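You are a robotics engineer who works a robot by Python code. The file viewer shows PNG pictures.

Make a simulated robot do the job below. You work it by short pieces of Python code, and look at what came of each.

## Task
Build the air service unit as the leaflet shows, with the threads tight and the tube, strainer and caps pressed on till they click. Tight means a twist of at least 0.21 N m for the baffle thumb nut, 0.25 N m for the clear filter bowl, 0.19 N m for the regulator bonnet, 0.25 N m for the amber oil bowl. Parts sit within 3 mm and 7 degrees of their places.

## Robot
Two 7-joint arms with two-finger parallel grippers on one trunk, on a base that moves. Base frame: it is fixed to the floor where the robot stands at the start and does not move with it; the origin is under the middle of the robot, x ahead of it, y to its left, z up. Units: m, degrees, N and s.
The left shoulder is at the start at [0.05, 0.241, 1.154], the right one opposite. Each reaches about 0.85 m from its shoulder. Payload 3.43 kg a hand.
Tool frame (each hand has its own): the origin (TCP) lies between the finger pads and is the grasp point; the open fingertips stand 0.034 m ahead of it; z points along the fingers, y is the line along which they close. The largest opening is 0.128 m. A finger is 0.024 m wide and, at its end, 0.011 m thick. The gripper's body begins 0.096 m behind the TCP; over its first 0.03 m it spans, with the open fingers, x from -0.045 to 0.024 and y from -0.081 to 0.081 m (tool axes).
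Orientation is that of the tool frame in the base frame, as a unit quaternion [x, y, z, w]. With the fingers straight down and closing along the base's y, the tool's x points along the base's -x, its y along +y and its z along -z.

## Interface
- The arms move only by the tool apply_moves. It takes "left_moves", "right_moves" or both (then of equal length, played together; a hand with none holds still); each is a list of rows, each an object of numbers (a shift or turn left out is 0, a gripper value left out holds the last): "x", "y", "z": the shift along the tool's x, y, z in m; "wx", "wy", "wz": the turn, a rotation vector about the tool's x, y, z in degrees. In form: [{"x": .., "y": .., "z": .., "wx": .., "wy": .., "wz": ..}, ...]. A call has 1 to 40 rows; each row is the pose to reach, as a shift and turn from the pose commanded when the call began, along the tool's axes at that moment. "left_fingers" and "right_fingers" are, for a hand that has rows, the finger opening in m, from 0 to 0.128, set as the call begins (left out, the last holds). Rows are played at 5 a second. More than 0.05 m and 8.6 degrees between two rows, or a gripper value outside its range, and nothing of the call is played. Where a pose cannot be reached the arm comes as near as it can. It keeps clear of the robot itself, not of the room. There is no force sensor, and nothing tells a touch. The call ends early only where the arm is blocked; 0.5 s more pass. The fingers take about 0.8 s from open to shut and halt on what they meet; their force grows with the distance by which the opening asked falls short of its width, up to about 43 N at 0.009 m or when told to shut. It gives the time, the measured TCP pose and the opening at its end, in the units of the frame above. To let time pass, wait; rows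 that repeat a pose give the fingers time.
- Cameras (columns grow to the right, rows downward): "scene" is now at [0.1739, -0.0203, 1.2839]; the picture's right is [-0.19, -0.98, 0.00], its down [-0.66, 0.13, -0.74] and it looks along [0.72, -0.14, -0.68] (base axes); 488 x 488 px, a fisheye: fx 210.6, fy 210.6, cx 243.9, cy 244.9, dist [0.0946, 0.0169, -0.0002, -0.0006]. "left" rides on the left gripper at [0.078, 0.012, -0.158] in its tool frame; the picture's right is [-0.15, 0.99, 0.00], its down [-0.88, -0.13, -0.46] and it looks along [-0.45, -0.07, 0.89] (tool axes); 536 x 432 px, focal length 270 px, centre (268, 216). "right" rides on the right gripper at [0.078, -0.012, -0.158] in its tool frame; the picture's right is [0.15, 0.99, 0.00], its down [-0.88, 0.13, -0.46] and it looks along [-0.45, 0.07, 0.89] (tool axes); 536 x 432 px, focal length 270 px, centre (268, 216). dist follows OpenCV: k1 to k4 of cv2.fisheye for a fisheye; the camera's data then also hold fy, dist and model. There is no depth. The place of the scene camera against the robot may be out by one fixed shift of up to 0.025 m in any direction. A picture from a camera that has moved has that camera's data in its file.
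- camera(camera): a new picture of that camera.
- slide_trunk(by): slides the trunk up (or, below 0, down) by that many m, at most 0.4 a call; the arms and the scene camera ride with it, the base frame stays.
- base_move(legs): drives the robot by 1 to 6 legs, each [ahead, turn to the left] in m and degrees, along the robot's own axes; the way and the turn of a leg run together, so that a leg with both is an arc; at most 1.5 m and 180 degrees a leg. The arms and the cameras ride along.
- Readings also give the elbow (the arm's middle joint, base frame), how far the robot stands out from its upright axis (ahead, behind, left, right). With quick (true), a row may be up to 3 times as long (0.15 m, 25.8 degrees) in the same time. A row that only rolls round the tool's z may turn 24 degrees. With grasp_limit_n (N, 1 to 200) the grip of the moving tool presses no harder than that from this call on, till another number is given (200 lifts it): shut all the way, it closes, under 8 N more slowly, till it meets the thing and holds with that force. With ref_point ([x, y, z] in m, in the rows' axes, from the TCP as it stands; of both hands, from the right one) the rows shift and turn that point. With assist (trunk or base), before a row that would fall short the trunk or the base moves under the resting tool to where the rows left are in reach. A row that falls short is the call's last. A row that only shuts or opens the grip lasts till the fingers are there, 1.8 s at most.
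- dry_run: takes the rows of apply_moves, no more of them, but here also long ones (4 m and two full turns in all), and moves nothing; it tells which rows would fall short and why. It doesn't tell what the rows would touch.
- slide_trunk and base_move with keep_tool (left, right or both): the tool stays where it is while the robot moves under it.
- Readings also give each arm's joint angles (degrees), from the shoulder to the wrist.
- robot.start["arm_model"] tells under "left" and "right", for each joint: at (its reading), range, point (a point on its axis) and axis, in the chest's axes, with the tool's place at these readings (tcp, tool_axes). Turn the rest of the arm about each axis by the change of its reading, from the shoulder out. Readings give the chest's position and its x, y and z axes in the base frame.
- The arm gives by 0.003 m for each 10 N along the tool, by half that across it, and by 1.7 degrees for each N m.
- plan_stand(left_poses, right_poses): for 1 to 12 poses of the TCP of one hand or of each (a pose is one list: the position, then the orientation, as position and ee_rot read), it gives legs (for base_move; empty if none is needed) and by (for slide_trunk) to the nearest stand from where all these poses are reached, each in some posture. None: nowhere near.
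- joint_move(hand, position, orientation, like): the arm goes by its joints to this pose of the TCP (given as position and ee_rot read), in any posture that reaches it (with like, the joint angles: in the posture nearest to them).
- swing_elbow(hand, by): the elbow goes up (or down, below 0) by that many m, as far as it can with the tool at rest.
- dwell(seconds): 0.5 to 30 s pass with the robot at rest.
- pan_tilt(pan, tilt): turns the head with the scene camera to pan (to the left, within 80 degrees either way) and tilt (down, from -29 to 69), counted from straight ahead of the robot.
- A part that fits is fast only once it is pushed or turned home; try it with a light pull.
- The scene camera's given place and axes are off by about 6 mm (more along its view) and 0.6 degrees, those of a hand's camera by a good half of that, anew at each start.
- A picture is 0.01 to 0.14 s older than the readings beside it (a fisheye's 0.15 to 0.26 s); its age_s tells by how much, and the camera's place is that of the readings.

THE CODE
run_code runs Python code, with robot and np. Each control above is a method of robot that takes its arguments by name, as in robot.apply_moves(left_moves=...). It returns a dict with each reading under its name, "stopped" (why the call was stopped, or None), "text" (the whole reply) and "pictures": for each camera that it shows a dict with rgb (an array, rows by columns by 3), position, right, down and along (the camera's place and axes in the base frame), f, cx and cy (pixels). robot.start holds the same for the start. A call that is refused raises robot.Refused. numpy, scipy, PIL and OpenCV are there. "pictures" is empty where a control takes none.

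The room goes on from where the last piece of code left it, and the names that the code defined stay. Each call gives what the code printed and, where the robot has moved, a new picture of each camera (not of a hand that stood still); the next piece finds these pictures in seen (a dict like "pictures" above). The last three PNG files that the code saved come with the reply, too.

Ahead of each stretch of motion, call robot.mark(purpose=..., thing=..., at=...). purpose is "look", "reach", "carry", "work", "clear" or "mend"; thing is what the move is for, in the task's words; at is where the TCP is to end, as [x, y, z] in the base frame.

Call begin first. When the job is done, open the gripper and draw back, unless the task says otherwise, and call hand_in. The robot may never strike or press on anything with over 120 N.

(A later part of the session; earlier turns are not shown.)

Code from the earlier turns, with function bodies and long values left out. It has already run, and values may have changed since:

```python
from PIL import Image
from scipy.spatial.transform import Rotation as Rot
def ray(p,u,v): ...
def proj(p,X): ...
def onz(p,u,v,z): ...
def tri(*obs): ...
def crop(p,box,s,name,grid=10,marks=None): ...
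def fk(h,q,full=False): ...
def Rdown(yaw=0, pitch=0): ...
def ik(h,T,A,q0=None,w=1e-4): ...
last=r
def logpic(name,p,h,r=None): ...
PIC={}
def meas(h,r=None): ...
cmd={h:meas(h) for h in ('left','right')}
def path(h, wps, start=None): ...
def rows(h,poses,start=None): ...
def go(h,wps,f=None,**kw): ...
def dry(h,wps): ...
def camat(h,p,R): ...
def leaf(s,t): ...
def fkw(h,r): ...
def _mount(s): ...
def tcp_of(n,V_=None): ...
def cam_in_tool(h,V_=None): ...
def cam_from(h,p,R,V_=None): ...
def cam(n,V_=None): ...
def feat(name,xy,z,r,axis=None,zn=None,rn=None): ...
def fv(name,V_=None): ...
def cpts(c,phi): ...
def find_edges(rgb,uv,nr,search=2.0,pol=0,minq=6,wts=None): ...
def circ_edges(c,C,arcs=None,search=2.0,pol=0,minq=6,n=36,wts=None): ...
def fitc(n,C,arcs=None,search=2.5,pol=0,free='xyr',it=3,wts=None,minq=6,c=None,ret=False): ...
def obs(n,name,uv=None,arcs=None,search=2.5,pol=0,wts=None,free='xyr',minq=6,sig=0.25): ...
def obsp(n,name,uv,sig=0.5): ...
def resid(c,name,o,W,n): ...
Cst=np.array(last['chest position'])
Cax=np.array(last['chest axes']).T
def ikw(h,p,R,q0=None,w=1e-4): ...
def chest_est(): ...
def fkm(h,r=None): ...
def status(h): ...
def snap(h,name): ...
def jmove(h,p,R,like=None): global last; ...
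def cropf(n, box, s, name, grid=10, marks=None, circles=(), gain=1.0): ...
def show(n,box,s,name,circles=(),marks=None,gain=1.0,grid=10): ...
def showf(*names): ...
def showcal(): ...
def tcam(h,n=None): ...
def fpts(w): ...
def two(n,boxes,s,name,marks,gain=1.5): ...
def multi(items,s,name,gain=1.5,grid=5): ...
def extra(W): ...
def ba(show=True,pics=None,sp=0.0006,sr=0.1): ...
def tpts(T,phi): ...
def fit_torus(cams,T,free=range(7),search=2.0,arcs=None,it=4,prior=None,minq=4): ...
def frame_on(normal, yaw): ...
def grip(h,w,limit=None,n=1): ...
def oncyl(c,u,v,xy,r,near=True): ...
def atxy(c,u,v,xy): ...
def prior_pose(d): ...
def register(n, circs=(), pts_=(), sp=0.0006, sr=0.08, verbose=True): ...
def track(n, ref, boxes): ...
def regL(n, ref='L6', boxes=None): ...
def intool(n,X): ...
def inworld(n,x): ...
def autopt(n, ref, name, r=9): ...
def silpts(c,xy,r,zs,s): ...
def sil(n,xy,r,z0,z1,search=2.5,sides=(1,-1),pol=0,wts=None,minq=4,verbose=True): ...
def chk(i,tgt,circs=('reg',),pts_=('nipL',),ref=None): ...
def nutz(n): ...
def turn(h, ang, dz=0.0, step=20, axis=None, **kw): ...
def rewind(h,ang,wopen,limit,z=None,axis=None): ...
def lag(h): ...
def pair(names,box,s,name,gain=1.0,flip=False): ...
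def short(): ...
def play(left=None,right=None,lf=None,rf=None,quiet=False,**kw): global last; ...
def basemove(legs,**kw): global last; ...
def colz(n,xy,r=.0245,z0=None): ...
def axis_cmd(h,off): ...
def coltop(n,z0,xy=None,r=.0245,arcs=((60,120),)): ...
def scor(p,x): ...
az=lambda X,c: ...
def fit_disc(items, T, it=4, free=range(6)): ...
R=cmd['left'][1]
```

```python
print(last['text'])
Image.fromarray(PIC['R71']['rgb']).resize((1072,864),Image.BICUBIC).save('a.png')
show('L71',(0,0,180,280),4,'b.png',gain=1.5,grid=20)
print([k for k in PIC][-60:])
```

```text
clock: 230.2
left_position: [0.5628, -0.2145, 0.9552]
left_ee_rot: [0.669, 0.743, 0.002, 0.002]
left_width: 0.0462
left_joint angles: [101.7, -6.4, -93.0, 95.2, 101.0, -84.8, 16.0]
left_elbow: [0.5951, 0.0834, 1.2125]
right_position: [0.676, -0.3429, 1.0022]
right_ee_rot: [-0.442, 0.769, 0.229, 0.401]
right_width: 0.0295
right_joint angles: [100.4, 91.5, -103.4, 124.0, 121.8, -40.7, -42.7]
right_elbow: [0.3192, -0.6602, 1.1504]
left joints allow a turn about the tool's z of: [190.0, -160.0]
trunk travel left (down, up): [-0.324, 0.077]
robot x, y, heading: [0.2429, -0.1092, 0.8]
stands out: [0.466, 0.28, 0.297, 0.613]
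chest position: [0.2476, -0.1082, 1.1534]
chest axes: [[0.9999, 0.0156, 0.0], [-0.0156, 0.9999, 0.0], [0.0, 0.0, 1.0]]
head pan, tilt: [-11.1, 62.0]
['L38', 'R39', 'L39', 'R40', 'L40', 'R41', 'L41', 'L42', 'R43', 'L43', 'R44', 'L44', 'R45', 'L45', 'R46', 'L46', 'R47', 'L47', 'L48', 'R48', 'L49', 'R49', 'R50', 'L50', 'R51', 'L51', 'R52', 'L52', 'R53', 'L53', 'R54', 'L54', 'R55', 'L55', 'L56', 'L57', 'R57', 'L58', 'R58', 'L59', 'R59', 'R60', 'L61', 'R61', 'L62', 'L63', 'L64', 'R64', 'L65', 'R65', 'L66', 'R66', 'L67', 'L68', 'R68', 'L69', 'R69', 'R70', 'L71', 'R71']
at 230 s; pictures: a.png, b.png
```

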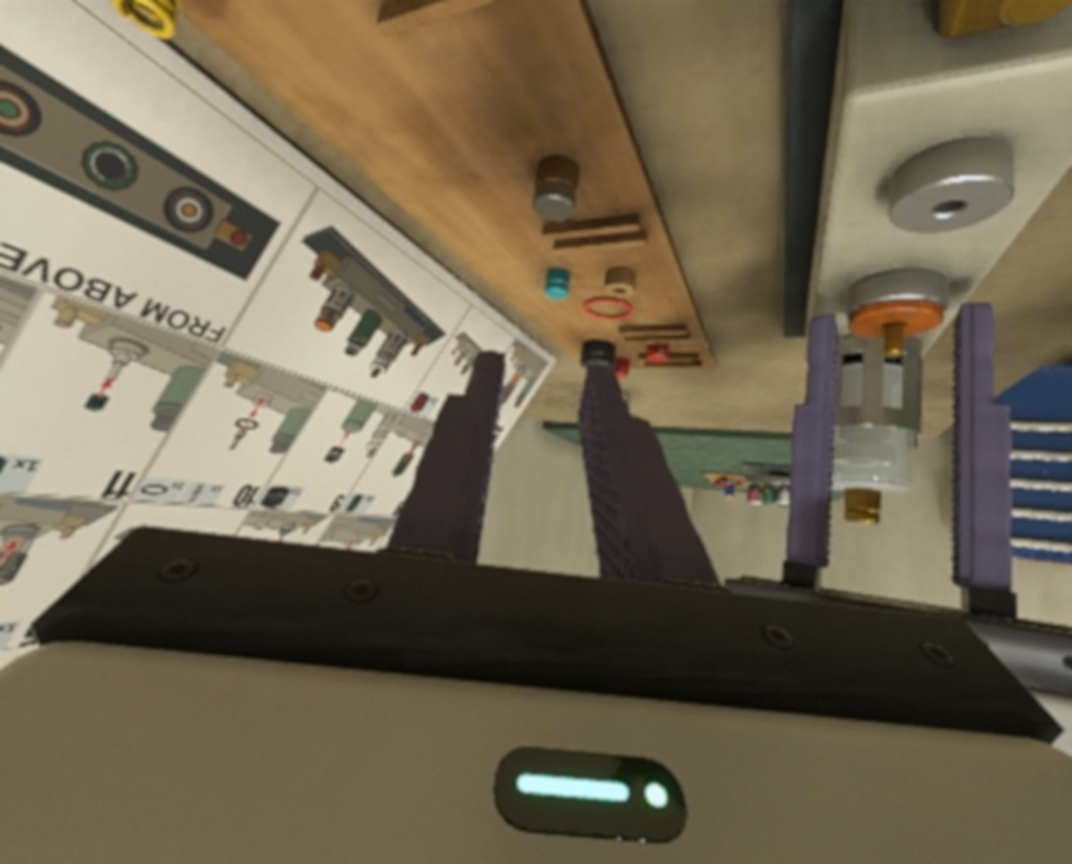

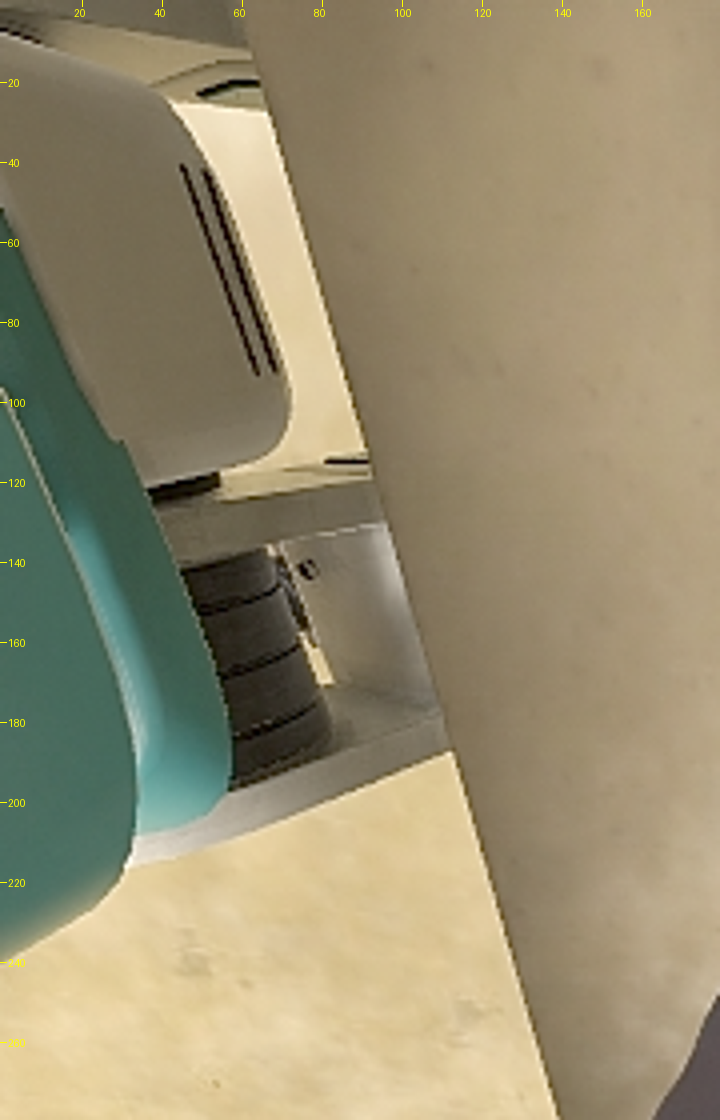

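```python
c=cam('L71')
def onx(c,u,v,x):
    o,d=ray(c,u,v);return o+d*(x-o[0])/d[0]
for uv in [(72,100),(66,112),(42,25),(52,42),(57,195),(50,205),(35,207),(30,110),(33,210),(25,226),(0,240),(0,50)]:
    print(uv,[onx(c,*uv,0.246+d).round(3) for d in (0.09,0.11,0.135)])
print('table edge',onz(c,66,27,0.853).round(3),onz(c,113,187,0.853).round(3),onz(c,139,279,0.853).round(3))
print(Cst,Cax)
for th in (0,-10,-12,-15,-18):
    Rz=Rot.from_euler('z',0.9+th,degrees=True);b=np.array([0.246,-0.109,0])
    L=b+Rz.apply([0.05,0.241,0]);Rr=b+Rz.apply([0.05,-0.241,0])
    d=lambda s,p:round(float(np.hypot(s[0]-p[0],s[1]-p[1])),3)
    print(th,'L',L.round(3),'bonnet',d(L,(0.876,0.401)),'guard',d(L,(0.842,0.217)),'knob',d(L,(.78,-.013)),'nipL',d(L,(.567,-.056)),'oil',d(L,(.56,-.3055)),'| R',Rr.round(3),'spring',d(Rr,(.795,-.4275)),'oring',d(Rr,(.7475,-.103)),'strain',d(Rr,(.763,-.17)),'amber',d(Rr,(.443,-.381)),'cap1',d(Rr,(.726,-.015)))
```

```text
(72, 100) [array([ 0.336, -0.146,  0.766]), array([ 0.356, -0.144,  0.796]), array([ 0.381, -0.143,  0.833])]
(66, 112) [array([ 0.336, -0.157,  0.783]), array([ 0.356, -0.155,  0.812]), array([ 0.381, -0.152,  0.847])]
(42, 25) [array([ 0.336, -0.073,  0.773]), array([ 0.356, -0.078,  0.803]), array([ 0.381, -0.084,  0.839])]
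(52, 42) [array([ 0.336, -0.087,  0.766]), array([ 0.356, -0.091,  0.796]), array([ 0.381, -0.096,  0.834])]
(57, 195) [array([ 0.336, -0.236,  0.842]), array([ 0.356, -0.227,  0.866]), array([ 0.381, -0.216,  0.895])]
(50, 205) [array([ 0.336, -0.242,  0.856]), array([ 0.356, -0.232,  0.879]), array([ 0.381, -0.221,  0.906])]
(35, 207) [array([ 0.336, -0.236,  0.874]), array([ 0.356, -0.227,  0.894]), array([ 0.381, -0.216,  0.92 ])]
(30, 110) [array([ 0.336, -0.15 ,  0.832]), array([ 0.356, -0.149,  0.857]), array([ 0.381, -0.147,  0.887])]
(33, 210) [array([ 0.336, -0.237,  0.877]), array([ 0.356, -0.228,  0.898]), array([ 0.381, -0.217,  0.923])]
(25, 226) [array([ 0.336, -0.247,  0.892]), array([ 0.356, -0.237,  0.911]), array([ 0.381, -0.225,  0.935])]
(0, 240) [array([ 0.336, -0.246,  0.918]), array([ 0.356, -0.236,  0.935]), array([ 0.381, -0.224,  0.956])]
(0, 50) [array([ 0.336, -0.101,  0.838]), array([ 0.356, -0.103,  0.862]), array([ 0.381, -0.107,  0.892])]
table edge [ 0.409 -0.089  0.853] [ 0.406 -0.226  0.853] [ 0.402 -0.346  0.853]
[ 0.2283 -0.1087  1.1542] [[ 0.9999 -0.0156  0.    ]
 [ 0.0156  0.9999  0.    ]
 [ 0.      0.      1.    ]]
0 L [0.292 0.133 0.   ] bonnet 0.642 guard 0.556 knob 0.509 nipL 0.333 oil 0.514 | R [ 0.3   -0.349  0.   ] spring 0.501 oring 0.511 strain 0.497 amber 0.147 cap1 0.542
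-10 L [0.333 0.121 0.   ] bonnet 0.61 guard 0.517 knob 0.466 nipL 0.293 oil 0.483 | R [ 0.257 -0.355  0.   ] spring 0.543 oring 0.551 strain 0.538 amber 0.188 cap1 0.579
-12 L [0.341 0.118 0.   ] bonnet 0.605 guard 0.51 knob 0.458 nipL 0.285 oil 0.476 | R [ 0.249 -0.355  0.   ] spring 0.551 oring 0.559 strain 0.547 amber 0.196 cap1 0.586
-15 L [0.353 0.113 0.   ] bonnet 0.597 guard 0.5 knob 0.445 nipL 0.272 oil 0.466 | R [ 0.236 -0.355  0.   ] spring 0.564 oring 0.57 strain 0.559 amber 0.209 cap1 0.597
-18 L [0.365 0.107 0.   ] bonnet 0.59 guard 0.49 knob 0.432 nipL 0.26 oil 0.456 | R [ 0.223 -0.354  0.   ] spring 0.577 oring 0.582 strain 0.571 amber 0.222 cap1 0.607
at 230 s; pictures: none, as the robot has not moved
```

```python
TH=-17.
B=np.array([0.246,-0.109,0])
def preturn(p,th=TH): return B+Rot.from_euler('z',-th,degrees=True).apply(np.array(p)-B)
hovB=preturn((0.858,0.391,1.0));print(hovB)
RL=cmd['left'][1]
wl=[((0.5638,-0.215,0.995),RL,0.1),((0.645,-0.15,1.045),Rdown(-72),0.2),((0.69,0.15,1.05),Rdown(-20),0.3),(hovB,Rdown(47),0.3)]
dry('left',wl)
SP=fv('spring2');print(SP)
wr=[((0.76,-0.41,1.0),Rdown(55,10),0.2),((SP[0],SP[1],0.955),Rdown(55),0.15)]
dry('right',wr)
print(len(path('left',wl)),len(path('right',wr)))
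print([k for k in PIC if not k[1:].isdigit() or k[0] not in 'LR'])
ks=[k for k in PIC if PIC[k]['rgb'].shape[0]==488];print(ks)
Image.fromarray(PIC[ks[0]]['rgb']).resize((976,976),Image.BICUBIC).save('a.png')
```

```text
[0.68507266 0.54808386 1.        ]
every row is in reach
[ 0.7948     -0.4275      0.88891631  0.008     ]
every row is in reach
22 10
['S0', 'S1', 'R22a', 'R34a']
['S0', 'S1']
at 230 s; pictures: scene, a.png
```

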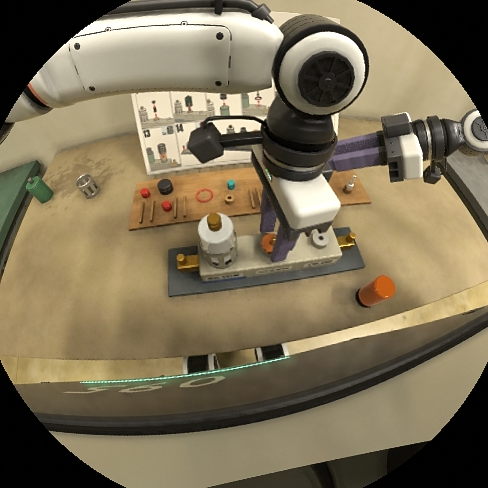

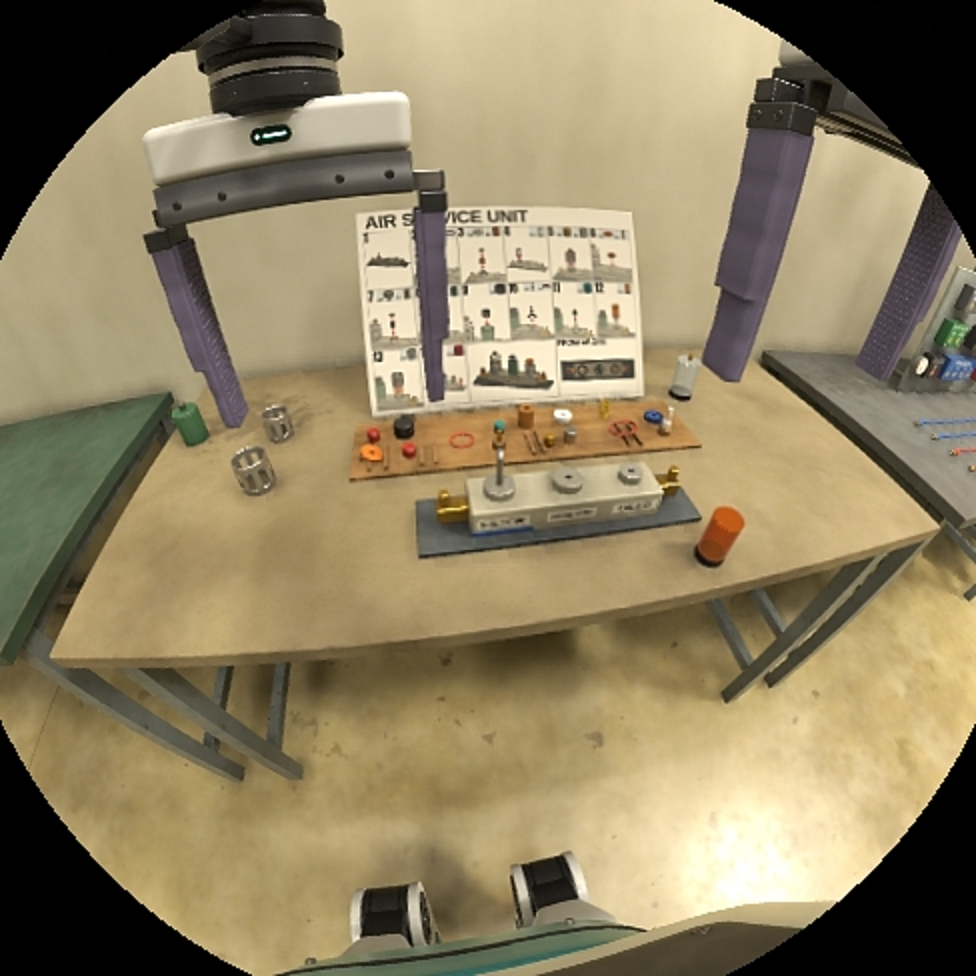

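```python
robot.mark(purpose='reach',thing='yellow spring',at=[float(SP[0]),float(SP[1]),0.955])
play(left=path('left',wl),right=path('right',wr),rf=0.04,grasp_limit_n=200)
snap('right','R72');snap('left','L72')
uv=proj(cam('R72'),SP[:3]);print(uv)
show('R72',(int(uv[0])-35,int(uv[1])-45,int(uv[0])+35,int(uv[1])+25),10,'a.png',circles=['spring2'])
```

```text
left t 235.1 cmd [0.6851 0.5481 1.    ] read-cmd [-2.4 -0.4  0. ] [-0.41  0.07 -0.08] fk-cmd [-1.   0.3 -0.3] [-0.26  0.07 -0.11] w 0.0462 j [107.1, 67.8, -99.9, 46.2, 90.7, -98.9, 23.9] cz 1.1535
right t 235.1 cmd [ 0.7948 -0.4275  0.955 ] read-cmd [-0.1  0.2  1.5] [ 0.26 -0.25 -0.23] fk-cmd [-1.2 -0.2  0.5] [ 0.11 -0.22 -0.17] w 0.0402 j [106.6, 46.8, -109.6, 77.8, 102.6, -85.1, -25.4] cz 1.1535
[269.61211427 179.19944098]
at 235 s; pictures: scene, right, left, a.png
```

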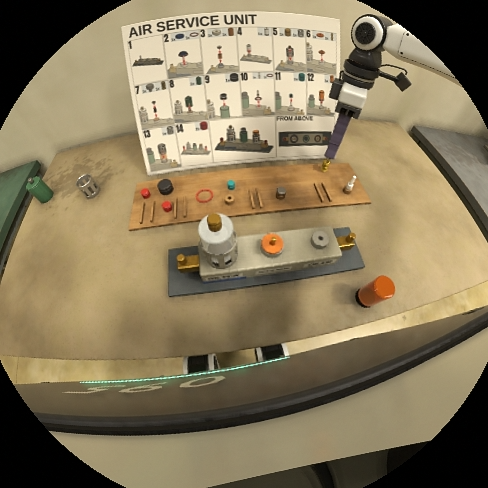

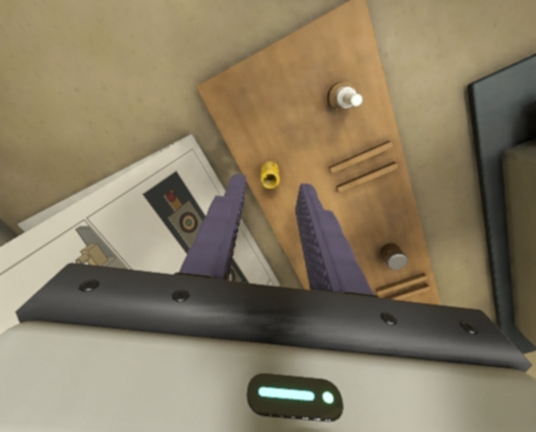

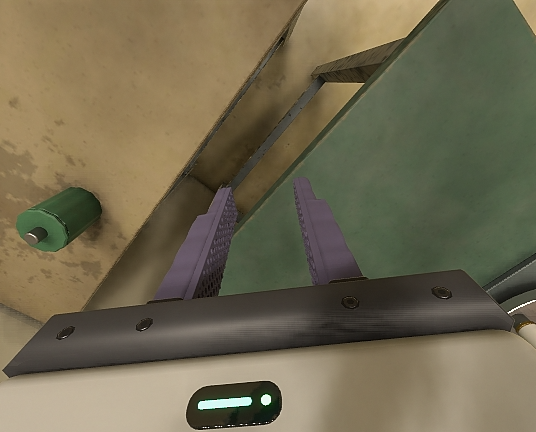

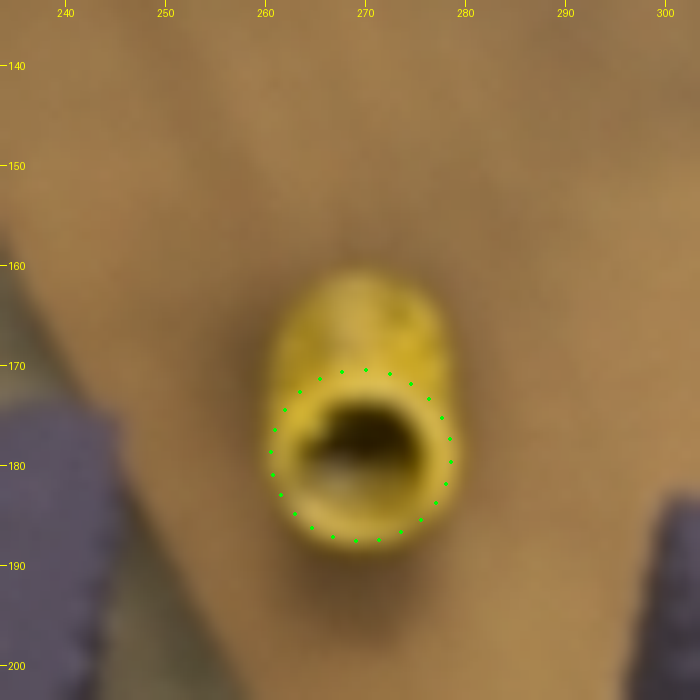

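```python
print(proj(cam('R72'),cpts(np.r_[SP[:2],0.858,0.0083],np.radians(np.arange(0,360,5))))[:,1].min())
R=cmd['right'][1]
robot.mark(purpose='reach',thing='yellow spring',at=[0.7952,-0.4275,0.903])
go('right',[((0.7952,-0.4275,0.903),R,0.08)],f=0.032)
snap('right','R73')
uv=proj(cam('R73'),SP[:3]);print(uv,intool('R73',SP[:3])*1000)
show('R73',(225,160,315,240),8,'a.png',circles=['spring2',np.r_[SP[:2],0.858,0.0083]])
```

```text
160.35043241883164
right t 236.4 cmd [ 0.7952 -0.4275  0.903 ] read-cmd [-0.1  0.6  0. ] [ 0.26 -0.25 -0.23] fk-cmd [-0.8  0.5 -0.6] [ 0.26 -0.17 -0.18] w 0.0318 j [100.6, 46.8, -109.9, 77.9, 99.9, -79.5, -25.0] cz 1.1535
[270.38428455 203.01779537] [ 0.50364388 -0.48976734 13.99447327]
at 236 s; pictures: scene, right, a.png
```

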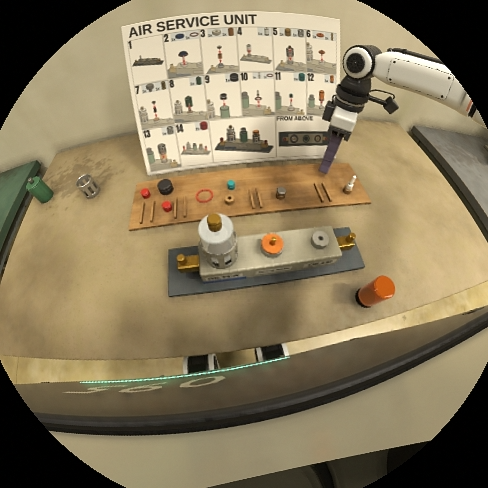

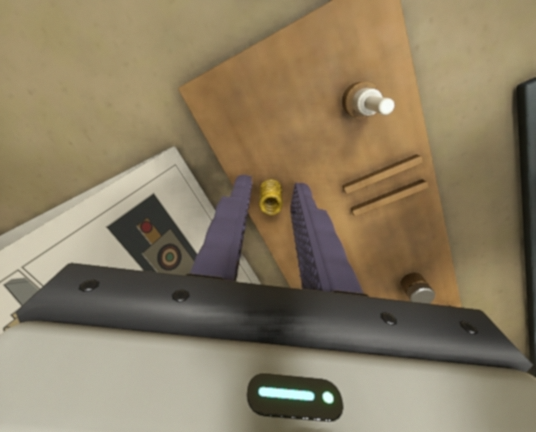

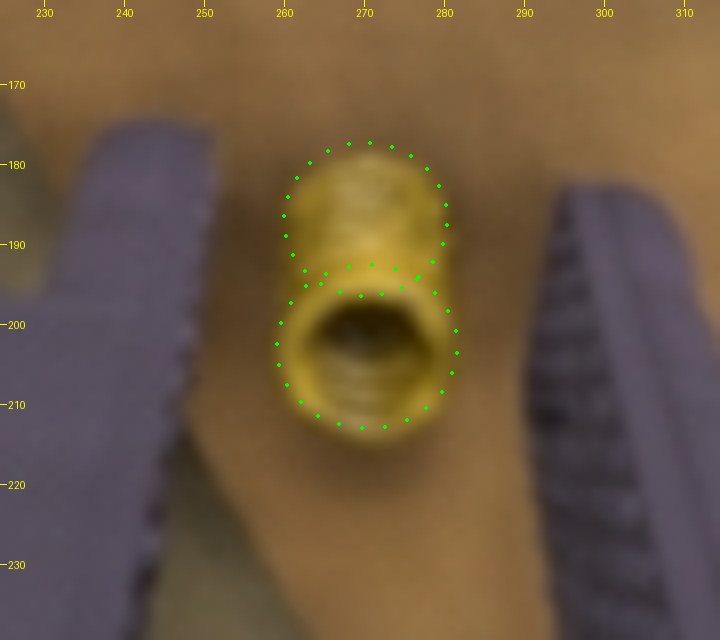

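```python
grip('right',0.0,12)
snap('right','R74')
print(last['right_width'])
R=cmd['right'][1]
assert 0.010<last['right_width']<0.020
robot.mark(purpose='carry',thing='yellow spring',at=[0.5632,-0.2152,0.991])
go('right',[((0.7952,-0.4275,0.94),R,0.1),((0.75,-0.385,0.995),R,0.2),((0.58,-0.23,1.003),R,0.22),((0.5632,-0.2152,0.991),R,0.08)])
snap('right','R75')
show('R74',(225,140,315,240),7,'a.png');show('R75',(225,140,315,240),7,'b.png',circles=[np.r_[0.5628,-0.2150,0.9229,0.0185],np.r_[0.5628,-0.2150,0.939,0.0035]])
```

```text
right t 238.0 cmd [ 0.7952 -0.4275  0.903 ] read-cmd [-0.1  0.5 -0.2] [ 0.26 -0.25 -0.23] fk-cmd [-0.6  0.1 -0.6] [ 0.18 -0.22 -0.16] w 0.016 j [100.6, 46.8, -109.9, 77.9, 99.8, -79.5, -25.0] cz 1.1535
0.016
right t 240.9 cmd [ 0.5632 -0.2152  0.991 ] read-cmd [ 0.3 -0.6 -0.6] [ 0.16 -0.3  -0.23] fk-cmd [0.3 0.4 0.3] [ 0.03 -0.26 -0.18] w 0.016 j [117.5, 36.0, -102.1, 128.1, 110.1, -80.3, 34.1] cz 1.1536
at 241 s; pictures: scene, right, a.png, b.png
```

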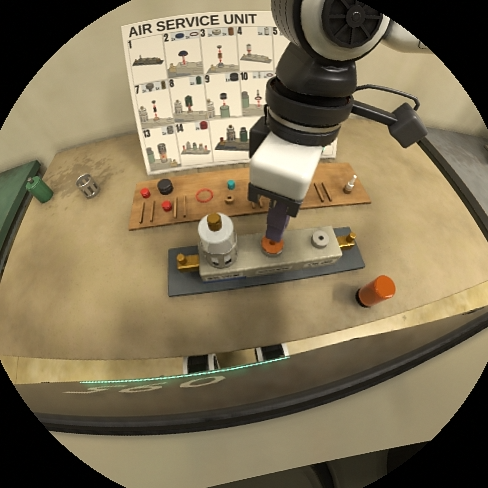

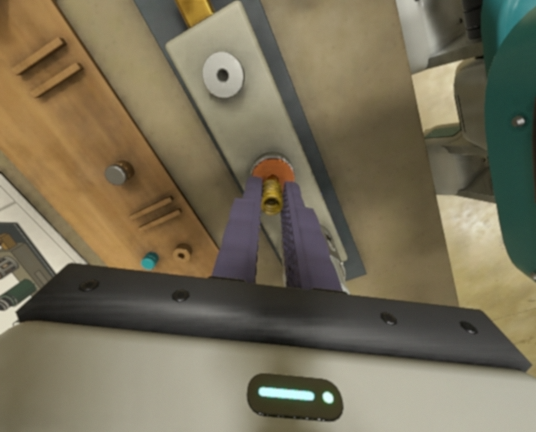

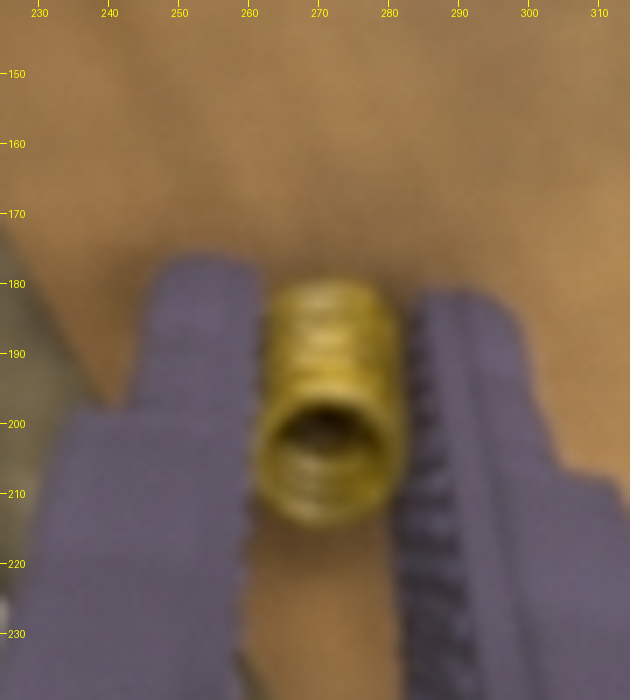

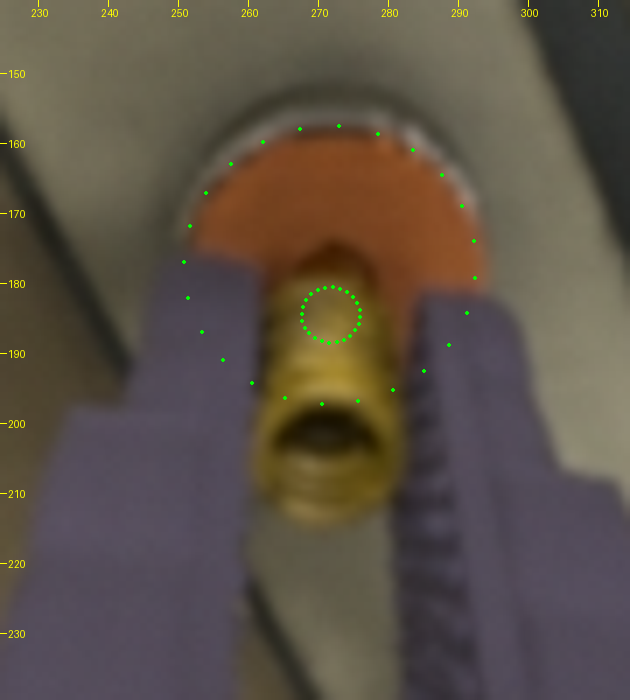

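```python
print('oil',fv('oil'),'reg',fv('reg'))
print('oil fit',fitc('R75',fv('oil'),pol=-1,free='xy')*1000)
# diaphragm centre from the left picture after release
D71=fitc('L71',[0.5628,-0.215,0.9225,0.0185],arcs=[(190,350),(0,20),(160,180)],wts=(1,0,-1),pol=-1,free='xyr');print('dia L71',D71*1000, 'oil L71',fitc('L71',fv('oil'),arcs=[(0,180)],pol=-1,free='xy')*1000)
D75=fitc('R75',[0.5628,-0.215,0.9225,D71[3]],arcs=[(150,320)],wts=(1,0,-1),pol=-1,free='xy');print('dia R75',D75*1000)
top=onz(cam('R75'),271.3,204.0,tcp_of('R75')[0][2]-0.0135);print('spring top',top*1000,intool('R75',top)*1000)
print(tcp_of('R75')[0]*1000)
show('R75',(195,40,315,240),5,'b.png',circles=[D75,'oil',np.r_[top,0.0081],np.r_[top-[0,0,0.031],0.0081]])
```

```text
oil [ 0.56047777 -0.30546505  0.91875246  0.01552818] reg [ 0.56287261 -0.21531298  0.91875246  0.01948312]
oil fit [ 560.05238532 -304.61792797  918.75246171   15.52817817]
dia L71 [ 562.8 -215.   922.5   18.5] oil L71 [ 560.32553415 -306.08048646  918.75246171   15.52817817]
dia R75 [ 562.8 -215.   922.5   18.5]
spring top [ 563.45242259 -215.01993065  977.18144172] [ 0.06282584  0.23083267 13.49919444]
[ 563.61643138 -215.11257179  990.68144172]
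at 241 s; pictures: b.png
```

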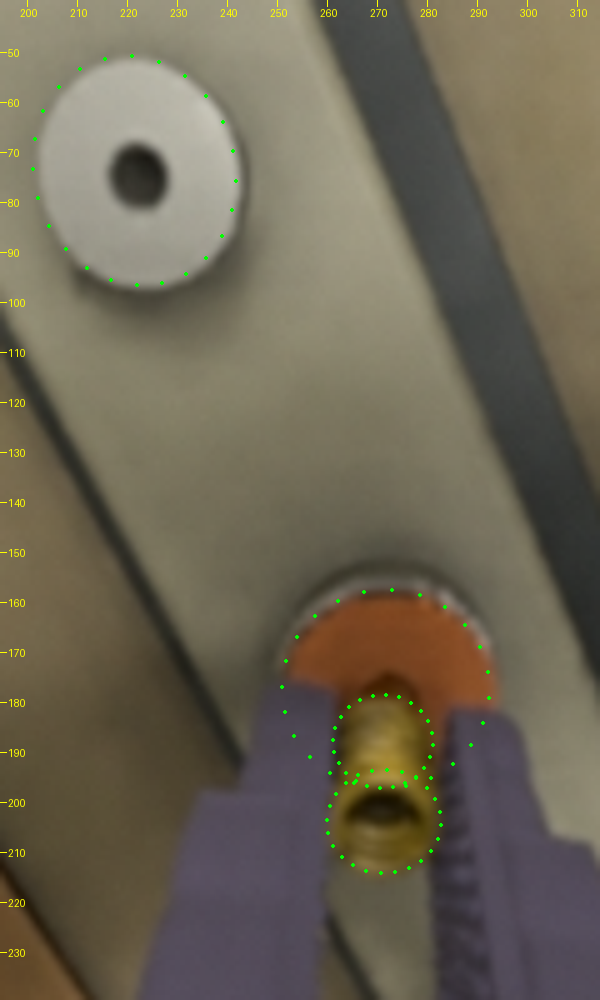

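```python
R=cmd['right'][1]
robot.mark(purpose='carry',thing='yellow spring',at=[0.5623,-0.2146,0.9676])
go('right',[((0.5623,-0.2146,0.987),R,0.025),((0.5623,-0.2146,0.9676),R,0.03)])
snap('right','R76')
print('oil fit',fitc('R76',fv('oil'),pol=-1,free='xy')*1000,tcp_of('R76')[0]*1000)
show('R76',(225,140,315,240),7,'a.png',circles=[np.r_[0.5628,-0.2150,0.9229,0.0185]])
```

```text
right t 242.4 cmd [ 0.5623 -0.2146  0.9676] read-cmd [-0.9 -2.3  0.6] [ 0.15 -0.05 -0.23] fk-cmd [-0.5 -0.2  1.6] [ 0.06 -0.11 -0.08] w 0.016 j [115.0, 35.7, -104.0, 129.3, 106.4, -78.3, 35.4] cz 1.1537
oil fit [ 560.37426941 -305.42187545  918.75246171   15.52817817] [ 561.7201324  -215.13737552  968.30179806]
at 242 s; pictures: scene, right, a.png
```

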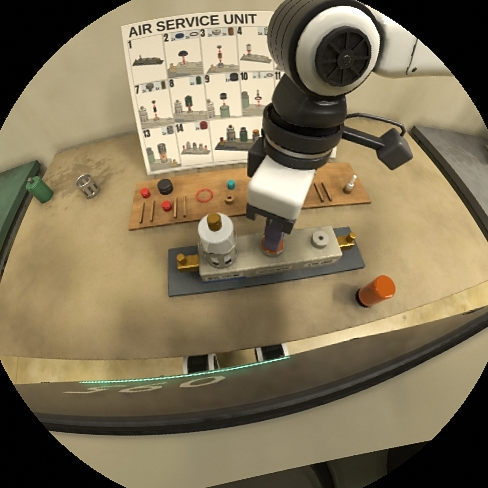

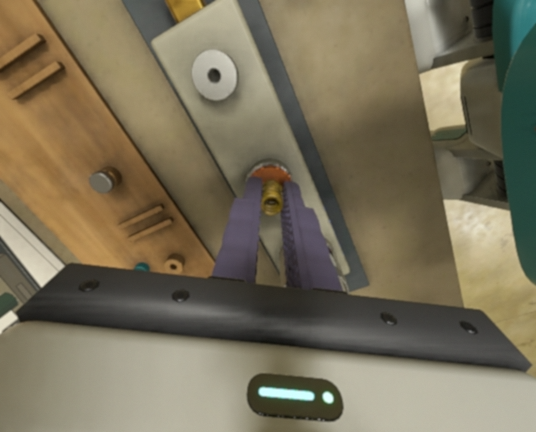

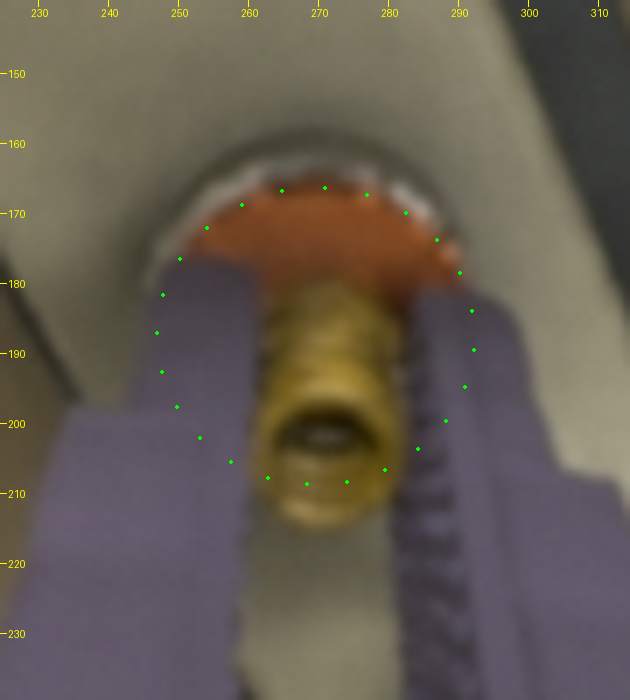

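```python
R=cmd['right'][1]
go('right',[((0.5633,-0.2147,0.9668),R,0.01)])
robot.mark(purpose='clear',thing='yellow spring',at=[0.5633,-0.2147,1.0])
grip('right',0.030,200)
snap('right','R77')
print('oil fit',fitc('R77',fv('oil'),pol=-1,free='xy')*1000,tcp_of('R77')[0]*1000)
show('R77',(225,140,315,240),7,'a.png',circles=[np.r_[0.5628,-0.2150,0.9229,0.0185],np.r_[0.5628,-0.2150,0.9539,0.0081]])
print(fv('seat'))
```

```text
right t 242.9 cmd [ 0.5633 -0.2147  0.9668] read-cmd [-1.6 -2.1  1.4] [ 0.05  0.15 -0.08] fk-cmd [-1.1 -0.3  2.3] [ 0.01  0.05 -0.09] w 0.016 j [114.9, 35.7, -104.0, 129.1, 106.5, -78.4, 35.2] cz 1.1536
right t 243.7 cmd [ 0.5633 -0.2147  0.9668] read-cmd [-0.4 -0.2  0.4] [ 0.05  0.15 -0.08] fk-cmd [-0.7  0.1  0. ] [ 0.04  0.15 -0.1 ] w 0.0302 j [114.6, 35.6, -104.2, 129.0, 106.2, -78.2, 35.2] cz 1.1529
oil fit [ 560.18048839 -305.07757683  918.75246171   15.52817817] [ 562.90200665 -214.58160451  967.06149201]
[ 0.71569679 -0.27982769  0.8799524   0.01001414]
at 244 s; pictures: scene, right, a.png
```

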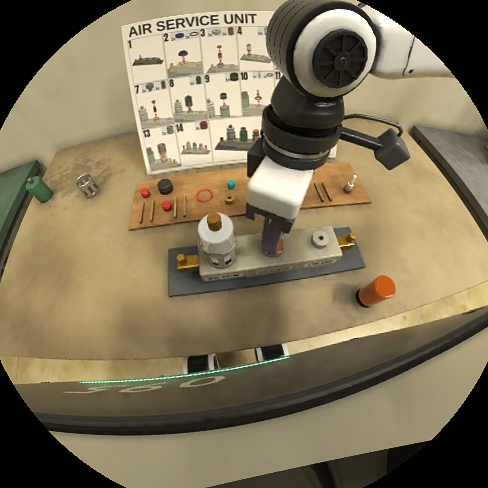

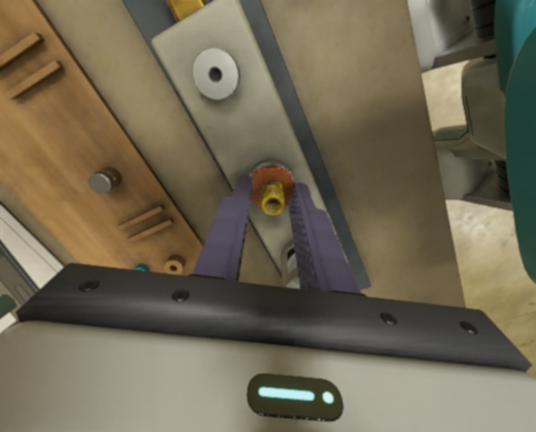

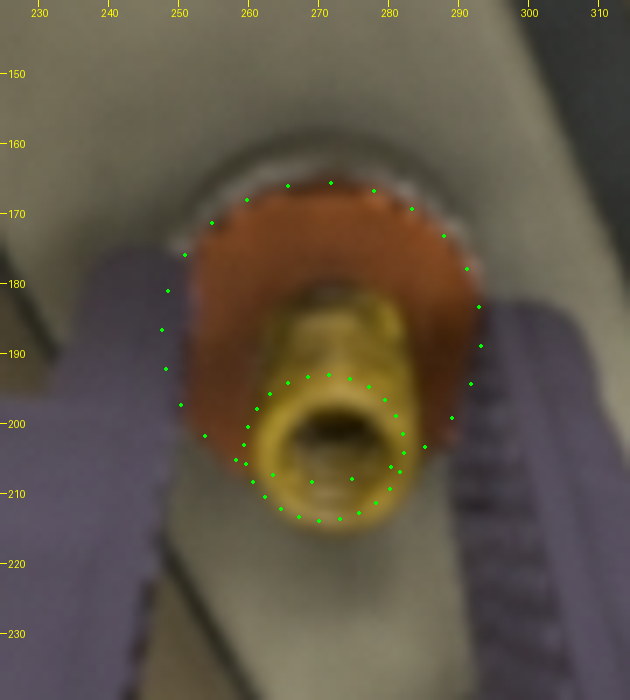

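```python
ST=fv('seat')
for n,f in (('R71','a.png'),):
    uv=proj(cam(n),ST[:3]);print(uv)
    cropf(n,(int(uv[0])-25,int(uv[1])-35,int(uv[0])+25,int(uv[1])+20),14,f,gain=1.4,marks=[proj(cam(n),np.array(p)) for z in (0.858,0.865,0.870,0.875,0.880) for p in silpts(cam(n),ST[:2],0.0105,np.array([z]),1)])
# the leaflet's step 7, from the sharpest picture that shows it
best=[]
for n in PIC:
    if n[0]=='L':
        c=cam(n);X=np.array([0.93,0.02,1.0]);d=(X-c['position'])@c['along']
        if d>0.05:
            uv=proj(c,X)
            if 20<uv[0]<516 and 10<uv[1]<280: best.append((round(float(d),3),n,uv.round()))
print(sorted(best,key=lambda t:t[0])[:8])
uv=proj(cam('L71'),ST[:3]);show('L71',(int(uv[0])-30,int(uv[1])-30,int(uv[0])+20,int(uv[1])+20),14,'b.png',gain=1.4)
```

```text
[276.61244092 102.56939051]
[(0.287, 'L3', array([468., 199.])), (0.287, 'L4', array([468., 199.])), (0.287, 'L6', array([468., 199.])), (0.287, 'L7', array([468., 199.])), (0.287, 'L8', array([468., 199.])), (0.287, 'L9', array([468., 199.])), (0.287, 'L11', array([468., 199.])), (0.287, 'L12', array([468., 199.]))]
at 244 s; pictures: a.png, b.png
```

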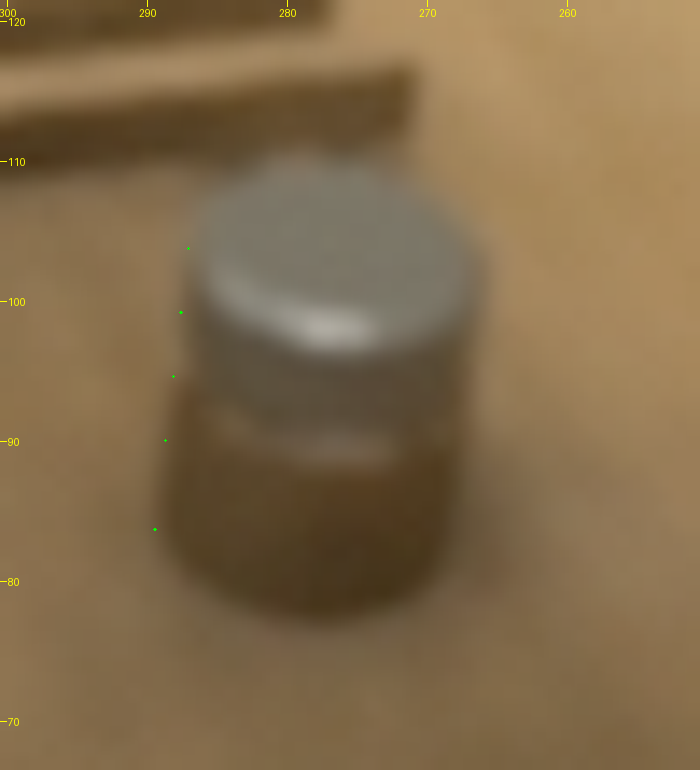

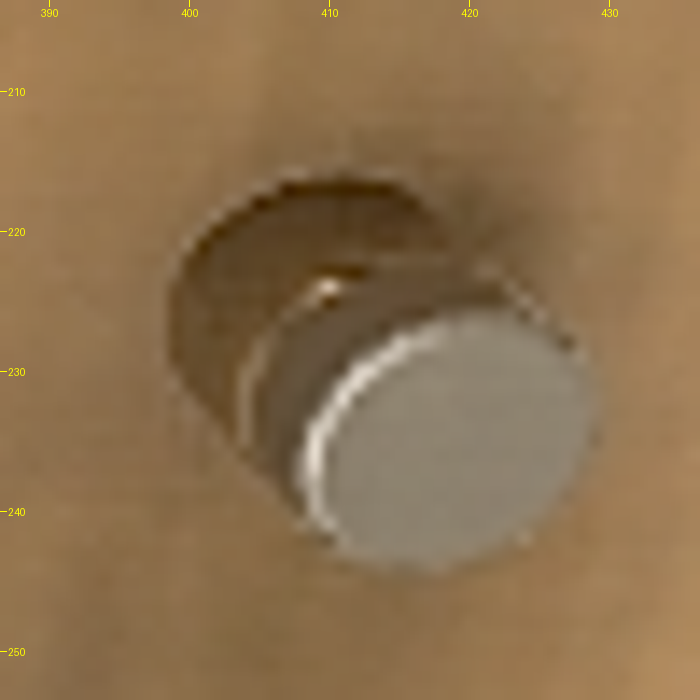

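```python
R=cmd['right'][1]
robot.mark(purpose='reach',thing='grey spring seat',at=[0.716,-0.2798,0.922])
go('right',[((0.5633,-0.2147,1.008),R,0.1),((0.64,-0.25,1.005),R,0.2),((0.712,-0.278,0.955),R,0.2),((0.716,-0.2798,0.922),R,0.1)],f=0.034)
snap('right','R78')
C=fitc('R78',ST,free='xy',pol=0,wts=(-1,0,1.3));print(C*1000,intool('R78',C[:3])*1000)
show('R78',(235,150,305,220),10,'a.png',circles=[C,np.r_[C[:2],0.858,0.0105]])
```

```text
right t 246.1 cmd [ 0.716  -0.2798  0.922 ] read-cmd [ 0.  -1.4 -1.5] [ 0.05  0.15 -0.08] fk-cmd [-0.6  0.3 -0.8] [ 0.06  0.1  -0.11] w 0.0342 j [105.3, 38.8, -109.0, 100.5, 100.3, -78.9, 4.7] cz 1.151
[ 717.09101754 -278.46817559  879.95240071   10.0141397 ] [-2.00901677 -0.53825461 41.08449151]
at 246 s; pictures: scene, right, a.png
```

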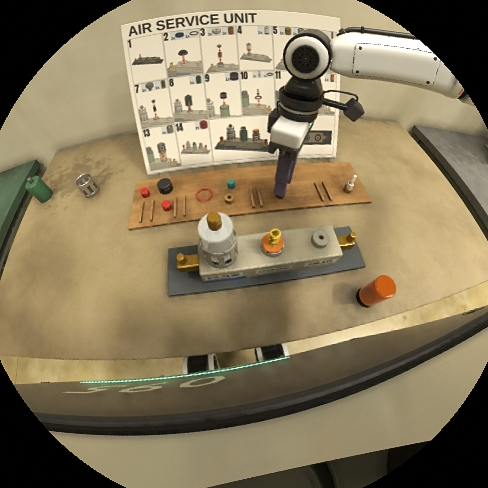

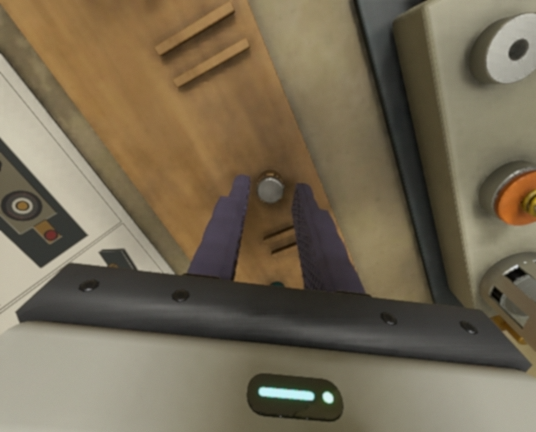

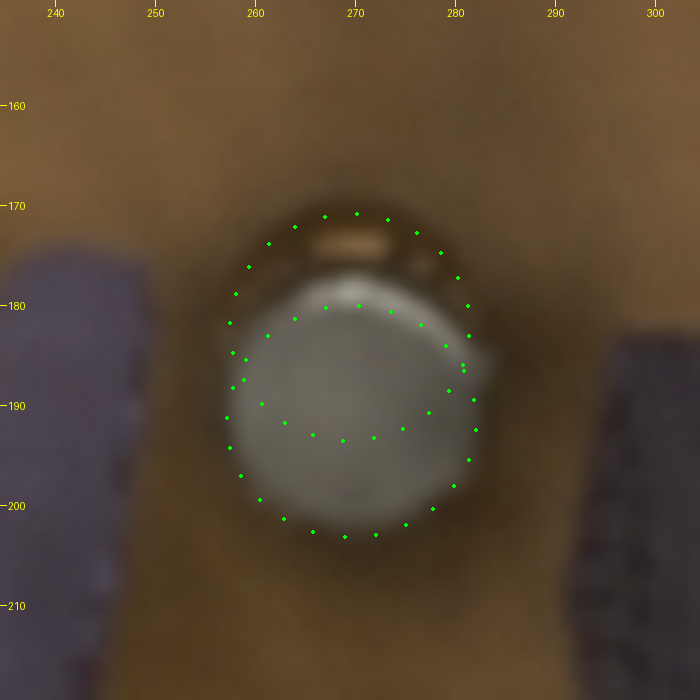

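```python
R=cmd['right'][1]
print(onz(cam('R78'),269.8,189.8,0.88)*1000,tcp_of('R78')[0]*1000)
robot.mark(purpose='reach',thing='grey spring seat',at=[0.7163,-0.2796,0.9082])
go('right',[((0.7163,-0.2796,0.9082),R,0.04)])
grip('right',0.0,14)
snap('right','R79');print(tcp_of('R79')[0]*1000)
show('R79',(235,160,305,230),10,'a.png')
```

```text
[ 716.1724976  -280.04197928  880.        ] [ 715.58803476 -279.81870931  921.03984904]
right t 246.9 cmd [ 0.7163 -0.2796  0.9082] read-cmd [-0.7 -0.5  1.5] [ 0.05  0.15 -0.08] fk-cmd [-1.  -0.2  1.8] [-0.01  0.15 -0.16] w 0.0342 j [105.2, 38.4, -110.9, 100.5, 100.0, -77.0, 4.8] cz 1.1505
right t 248.3 cmd [ 0.7163 -0.2796  0.9082] read-cmd [-0.6 -0.4  1.6] [ 0.05  0.15 -0.08] fk-cmd [-0.7 -0.4  2.3] [ 0.1   0.08 -0.13] w 0.0208 j [105.2, 38.5, -110.8, 100.5, 100.0, -77.0, 4.7] cz 1.1505
[ 715.66172963 -279.86222962  909.32605771]
at 248 s; pictures: scene, right, a.png
```

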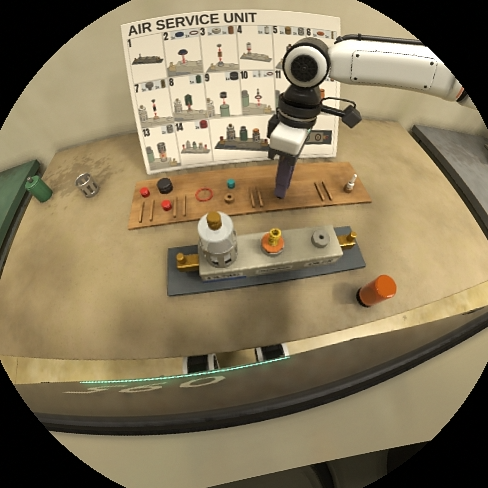

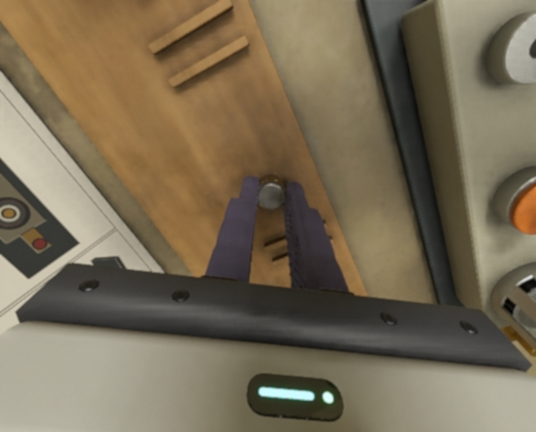

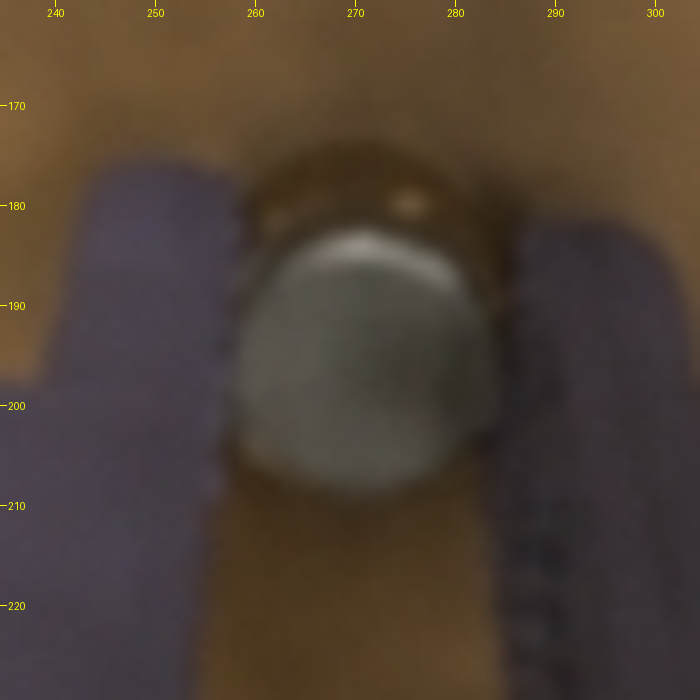

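```python
R=cmd['right'][1]
robot.mark(purpose='carry',thing='grey spring seat',at=[0.562,-0.215,1.013])
go('right',[((0.7163,-0.2796,0.93),R,0.05),((0.7163,-0.2796,0.95),R,0.12)])
snap('right','R80');snap('scene','S80')
show('R80',(235,150,305,220),10,'a.png',gain=1.3)
crop(PIC['S80']['rgb'],(255,160,305,210),12,'b.png',10,[])
```

```text
right t 249.8 cmd [ 0.7163 -0.2796  0.95  ] read-cmd [-0.6 -1.3  0.4] [ 0.05  0.15 -0.08] fk-cmd [-0.4 -1.6  1.3] [ 0.09  0.05 -0.23] w 0.0208 j [108.6, 39.1, -107.9, 100.1, 103.3, -81.8, 3.9] cz 1.1505
at 250 s; pictures: scene, right, a.png, b.png
```

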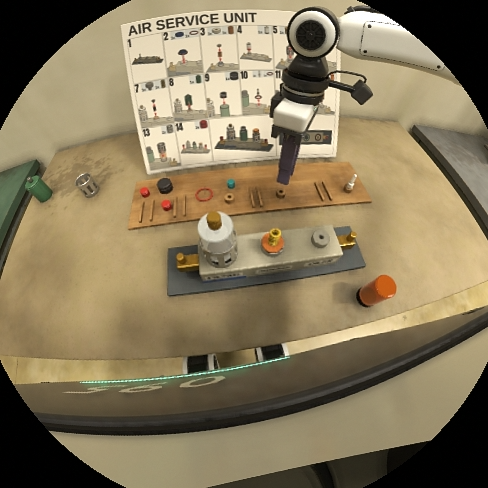

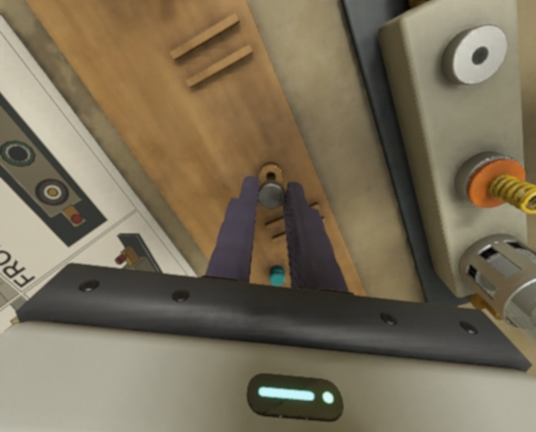

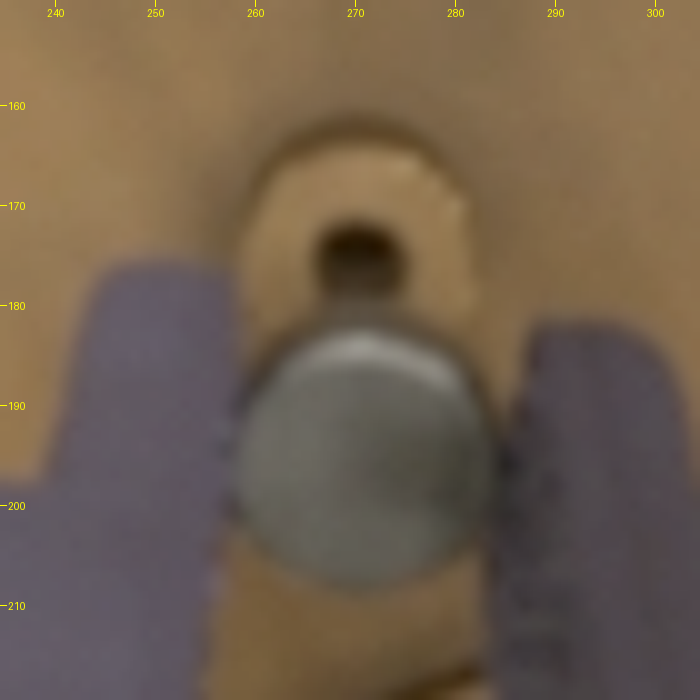

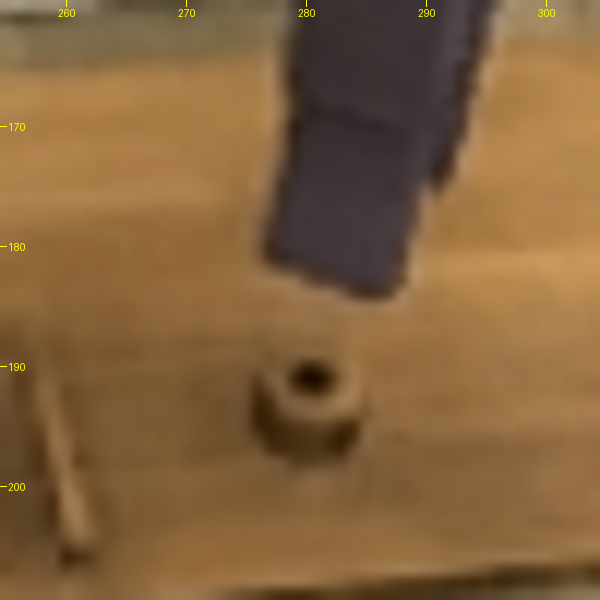

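```python
register('R77',['oil'])
print('spring top R77',onz(cam('R77'),272.5,204.4,0.955)*1000)
register('R80',['oil'])
o=intool('R80',onz(cam('R80'),270.8,196.0,tcp_of('R80')[0][2]-0.0295));print('seat in hand',o*1000)
T=onz(cam('R77'),272.5,204.4,0.955)
cropf('R80',(460,140,536,230),9,'a.png',circles=[np.r_[T,0.0081],np.r_[T[:2],0.924,0.0081],np.r_[0.5628,-0.215,0.9236,0.0185]])
show('R77',(245,170,300,225),12,'b.png',circles=[np.r_[T,0.0081],np.r_[T,0.0056]])
```

```text
R77 reg [ 0.24 -0.34  0.29] [-0.01 -0.01  0.01] [('oil', 36, 0.14)]
spring top R77 [ 562.04883289 -214.64442455  955.        ]
R80 reg [ 0.24 -0.48  0.41] [-0.01  0.02  0.02] [('oil', 36, 0.23)]
seat in hand [-0.58271446  0.08949486 29.50039021]
at 250 s; pictures: a.png, b.png
```

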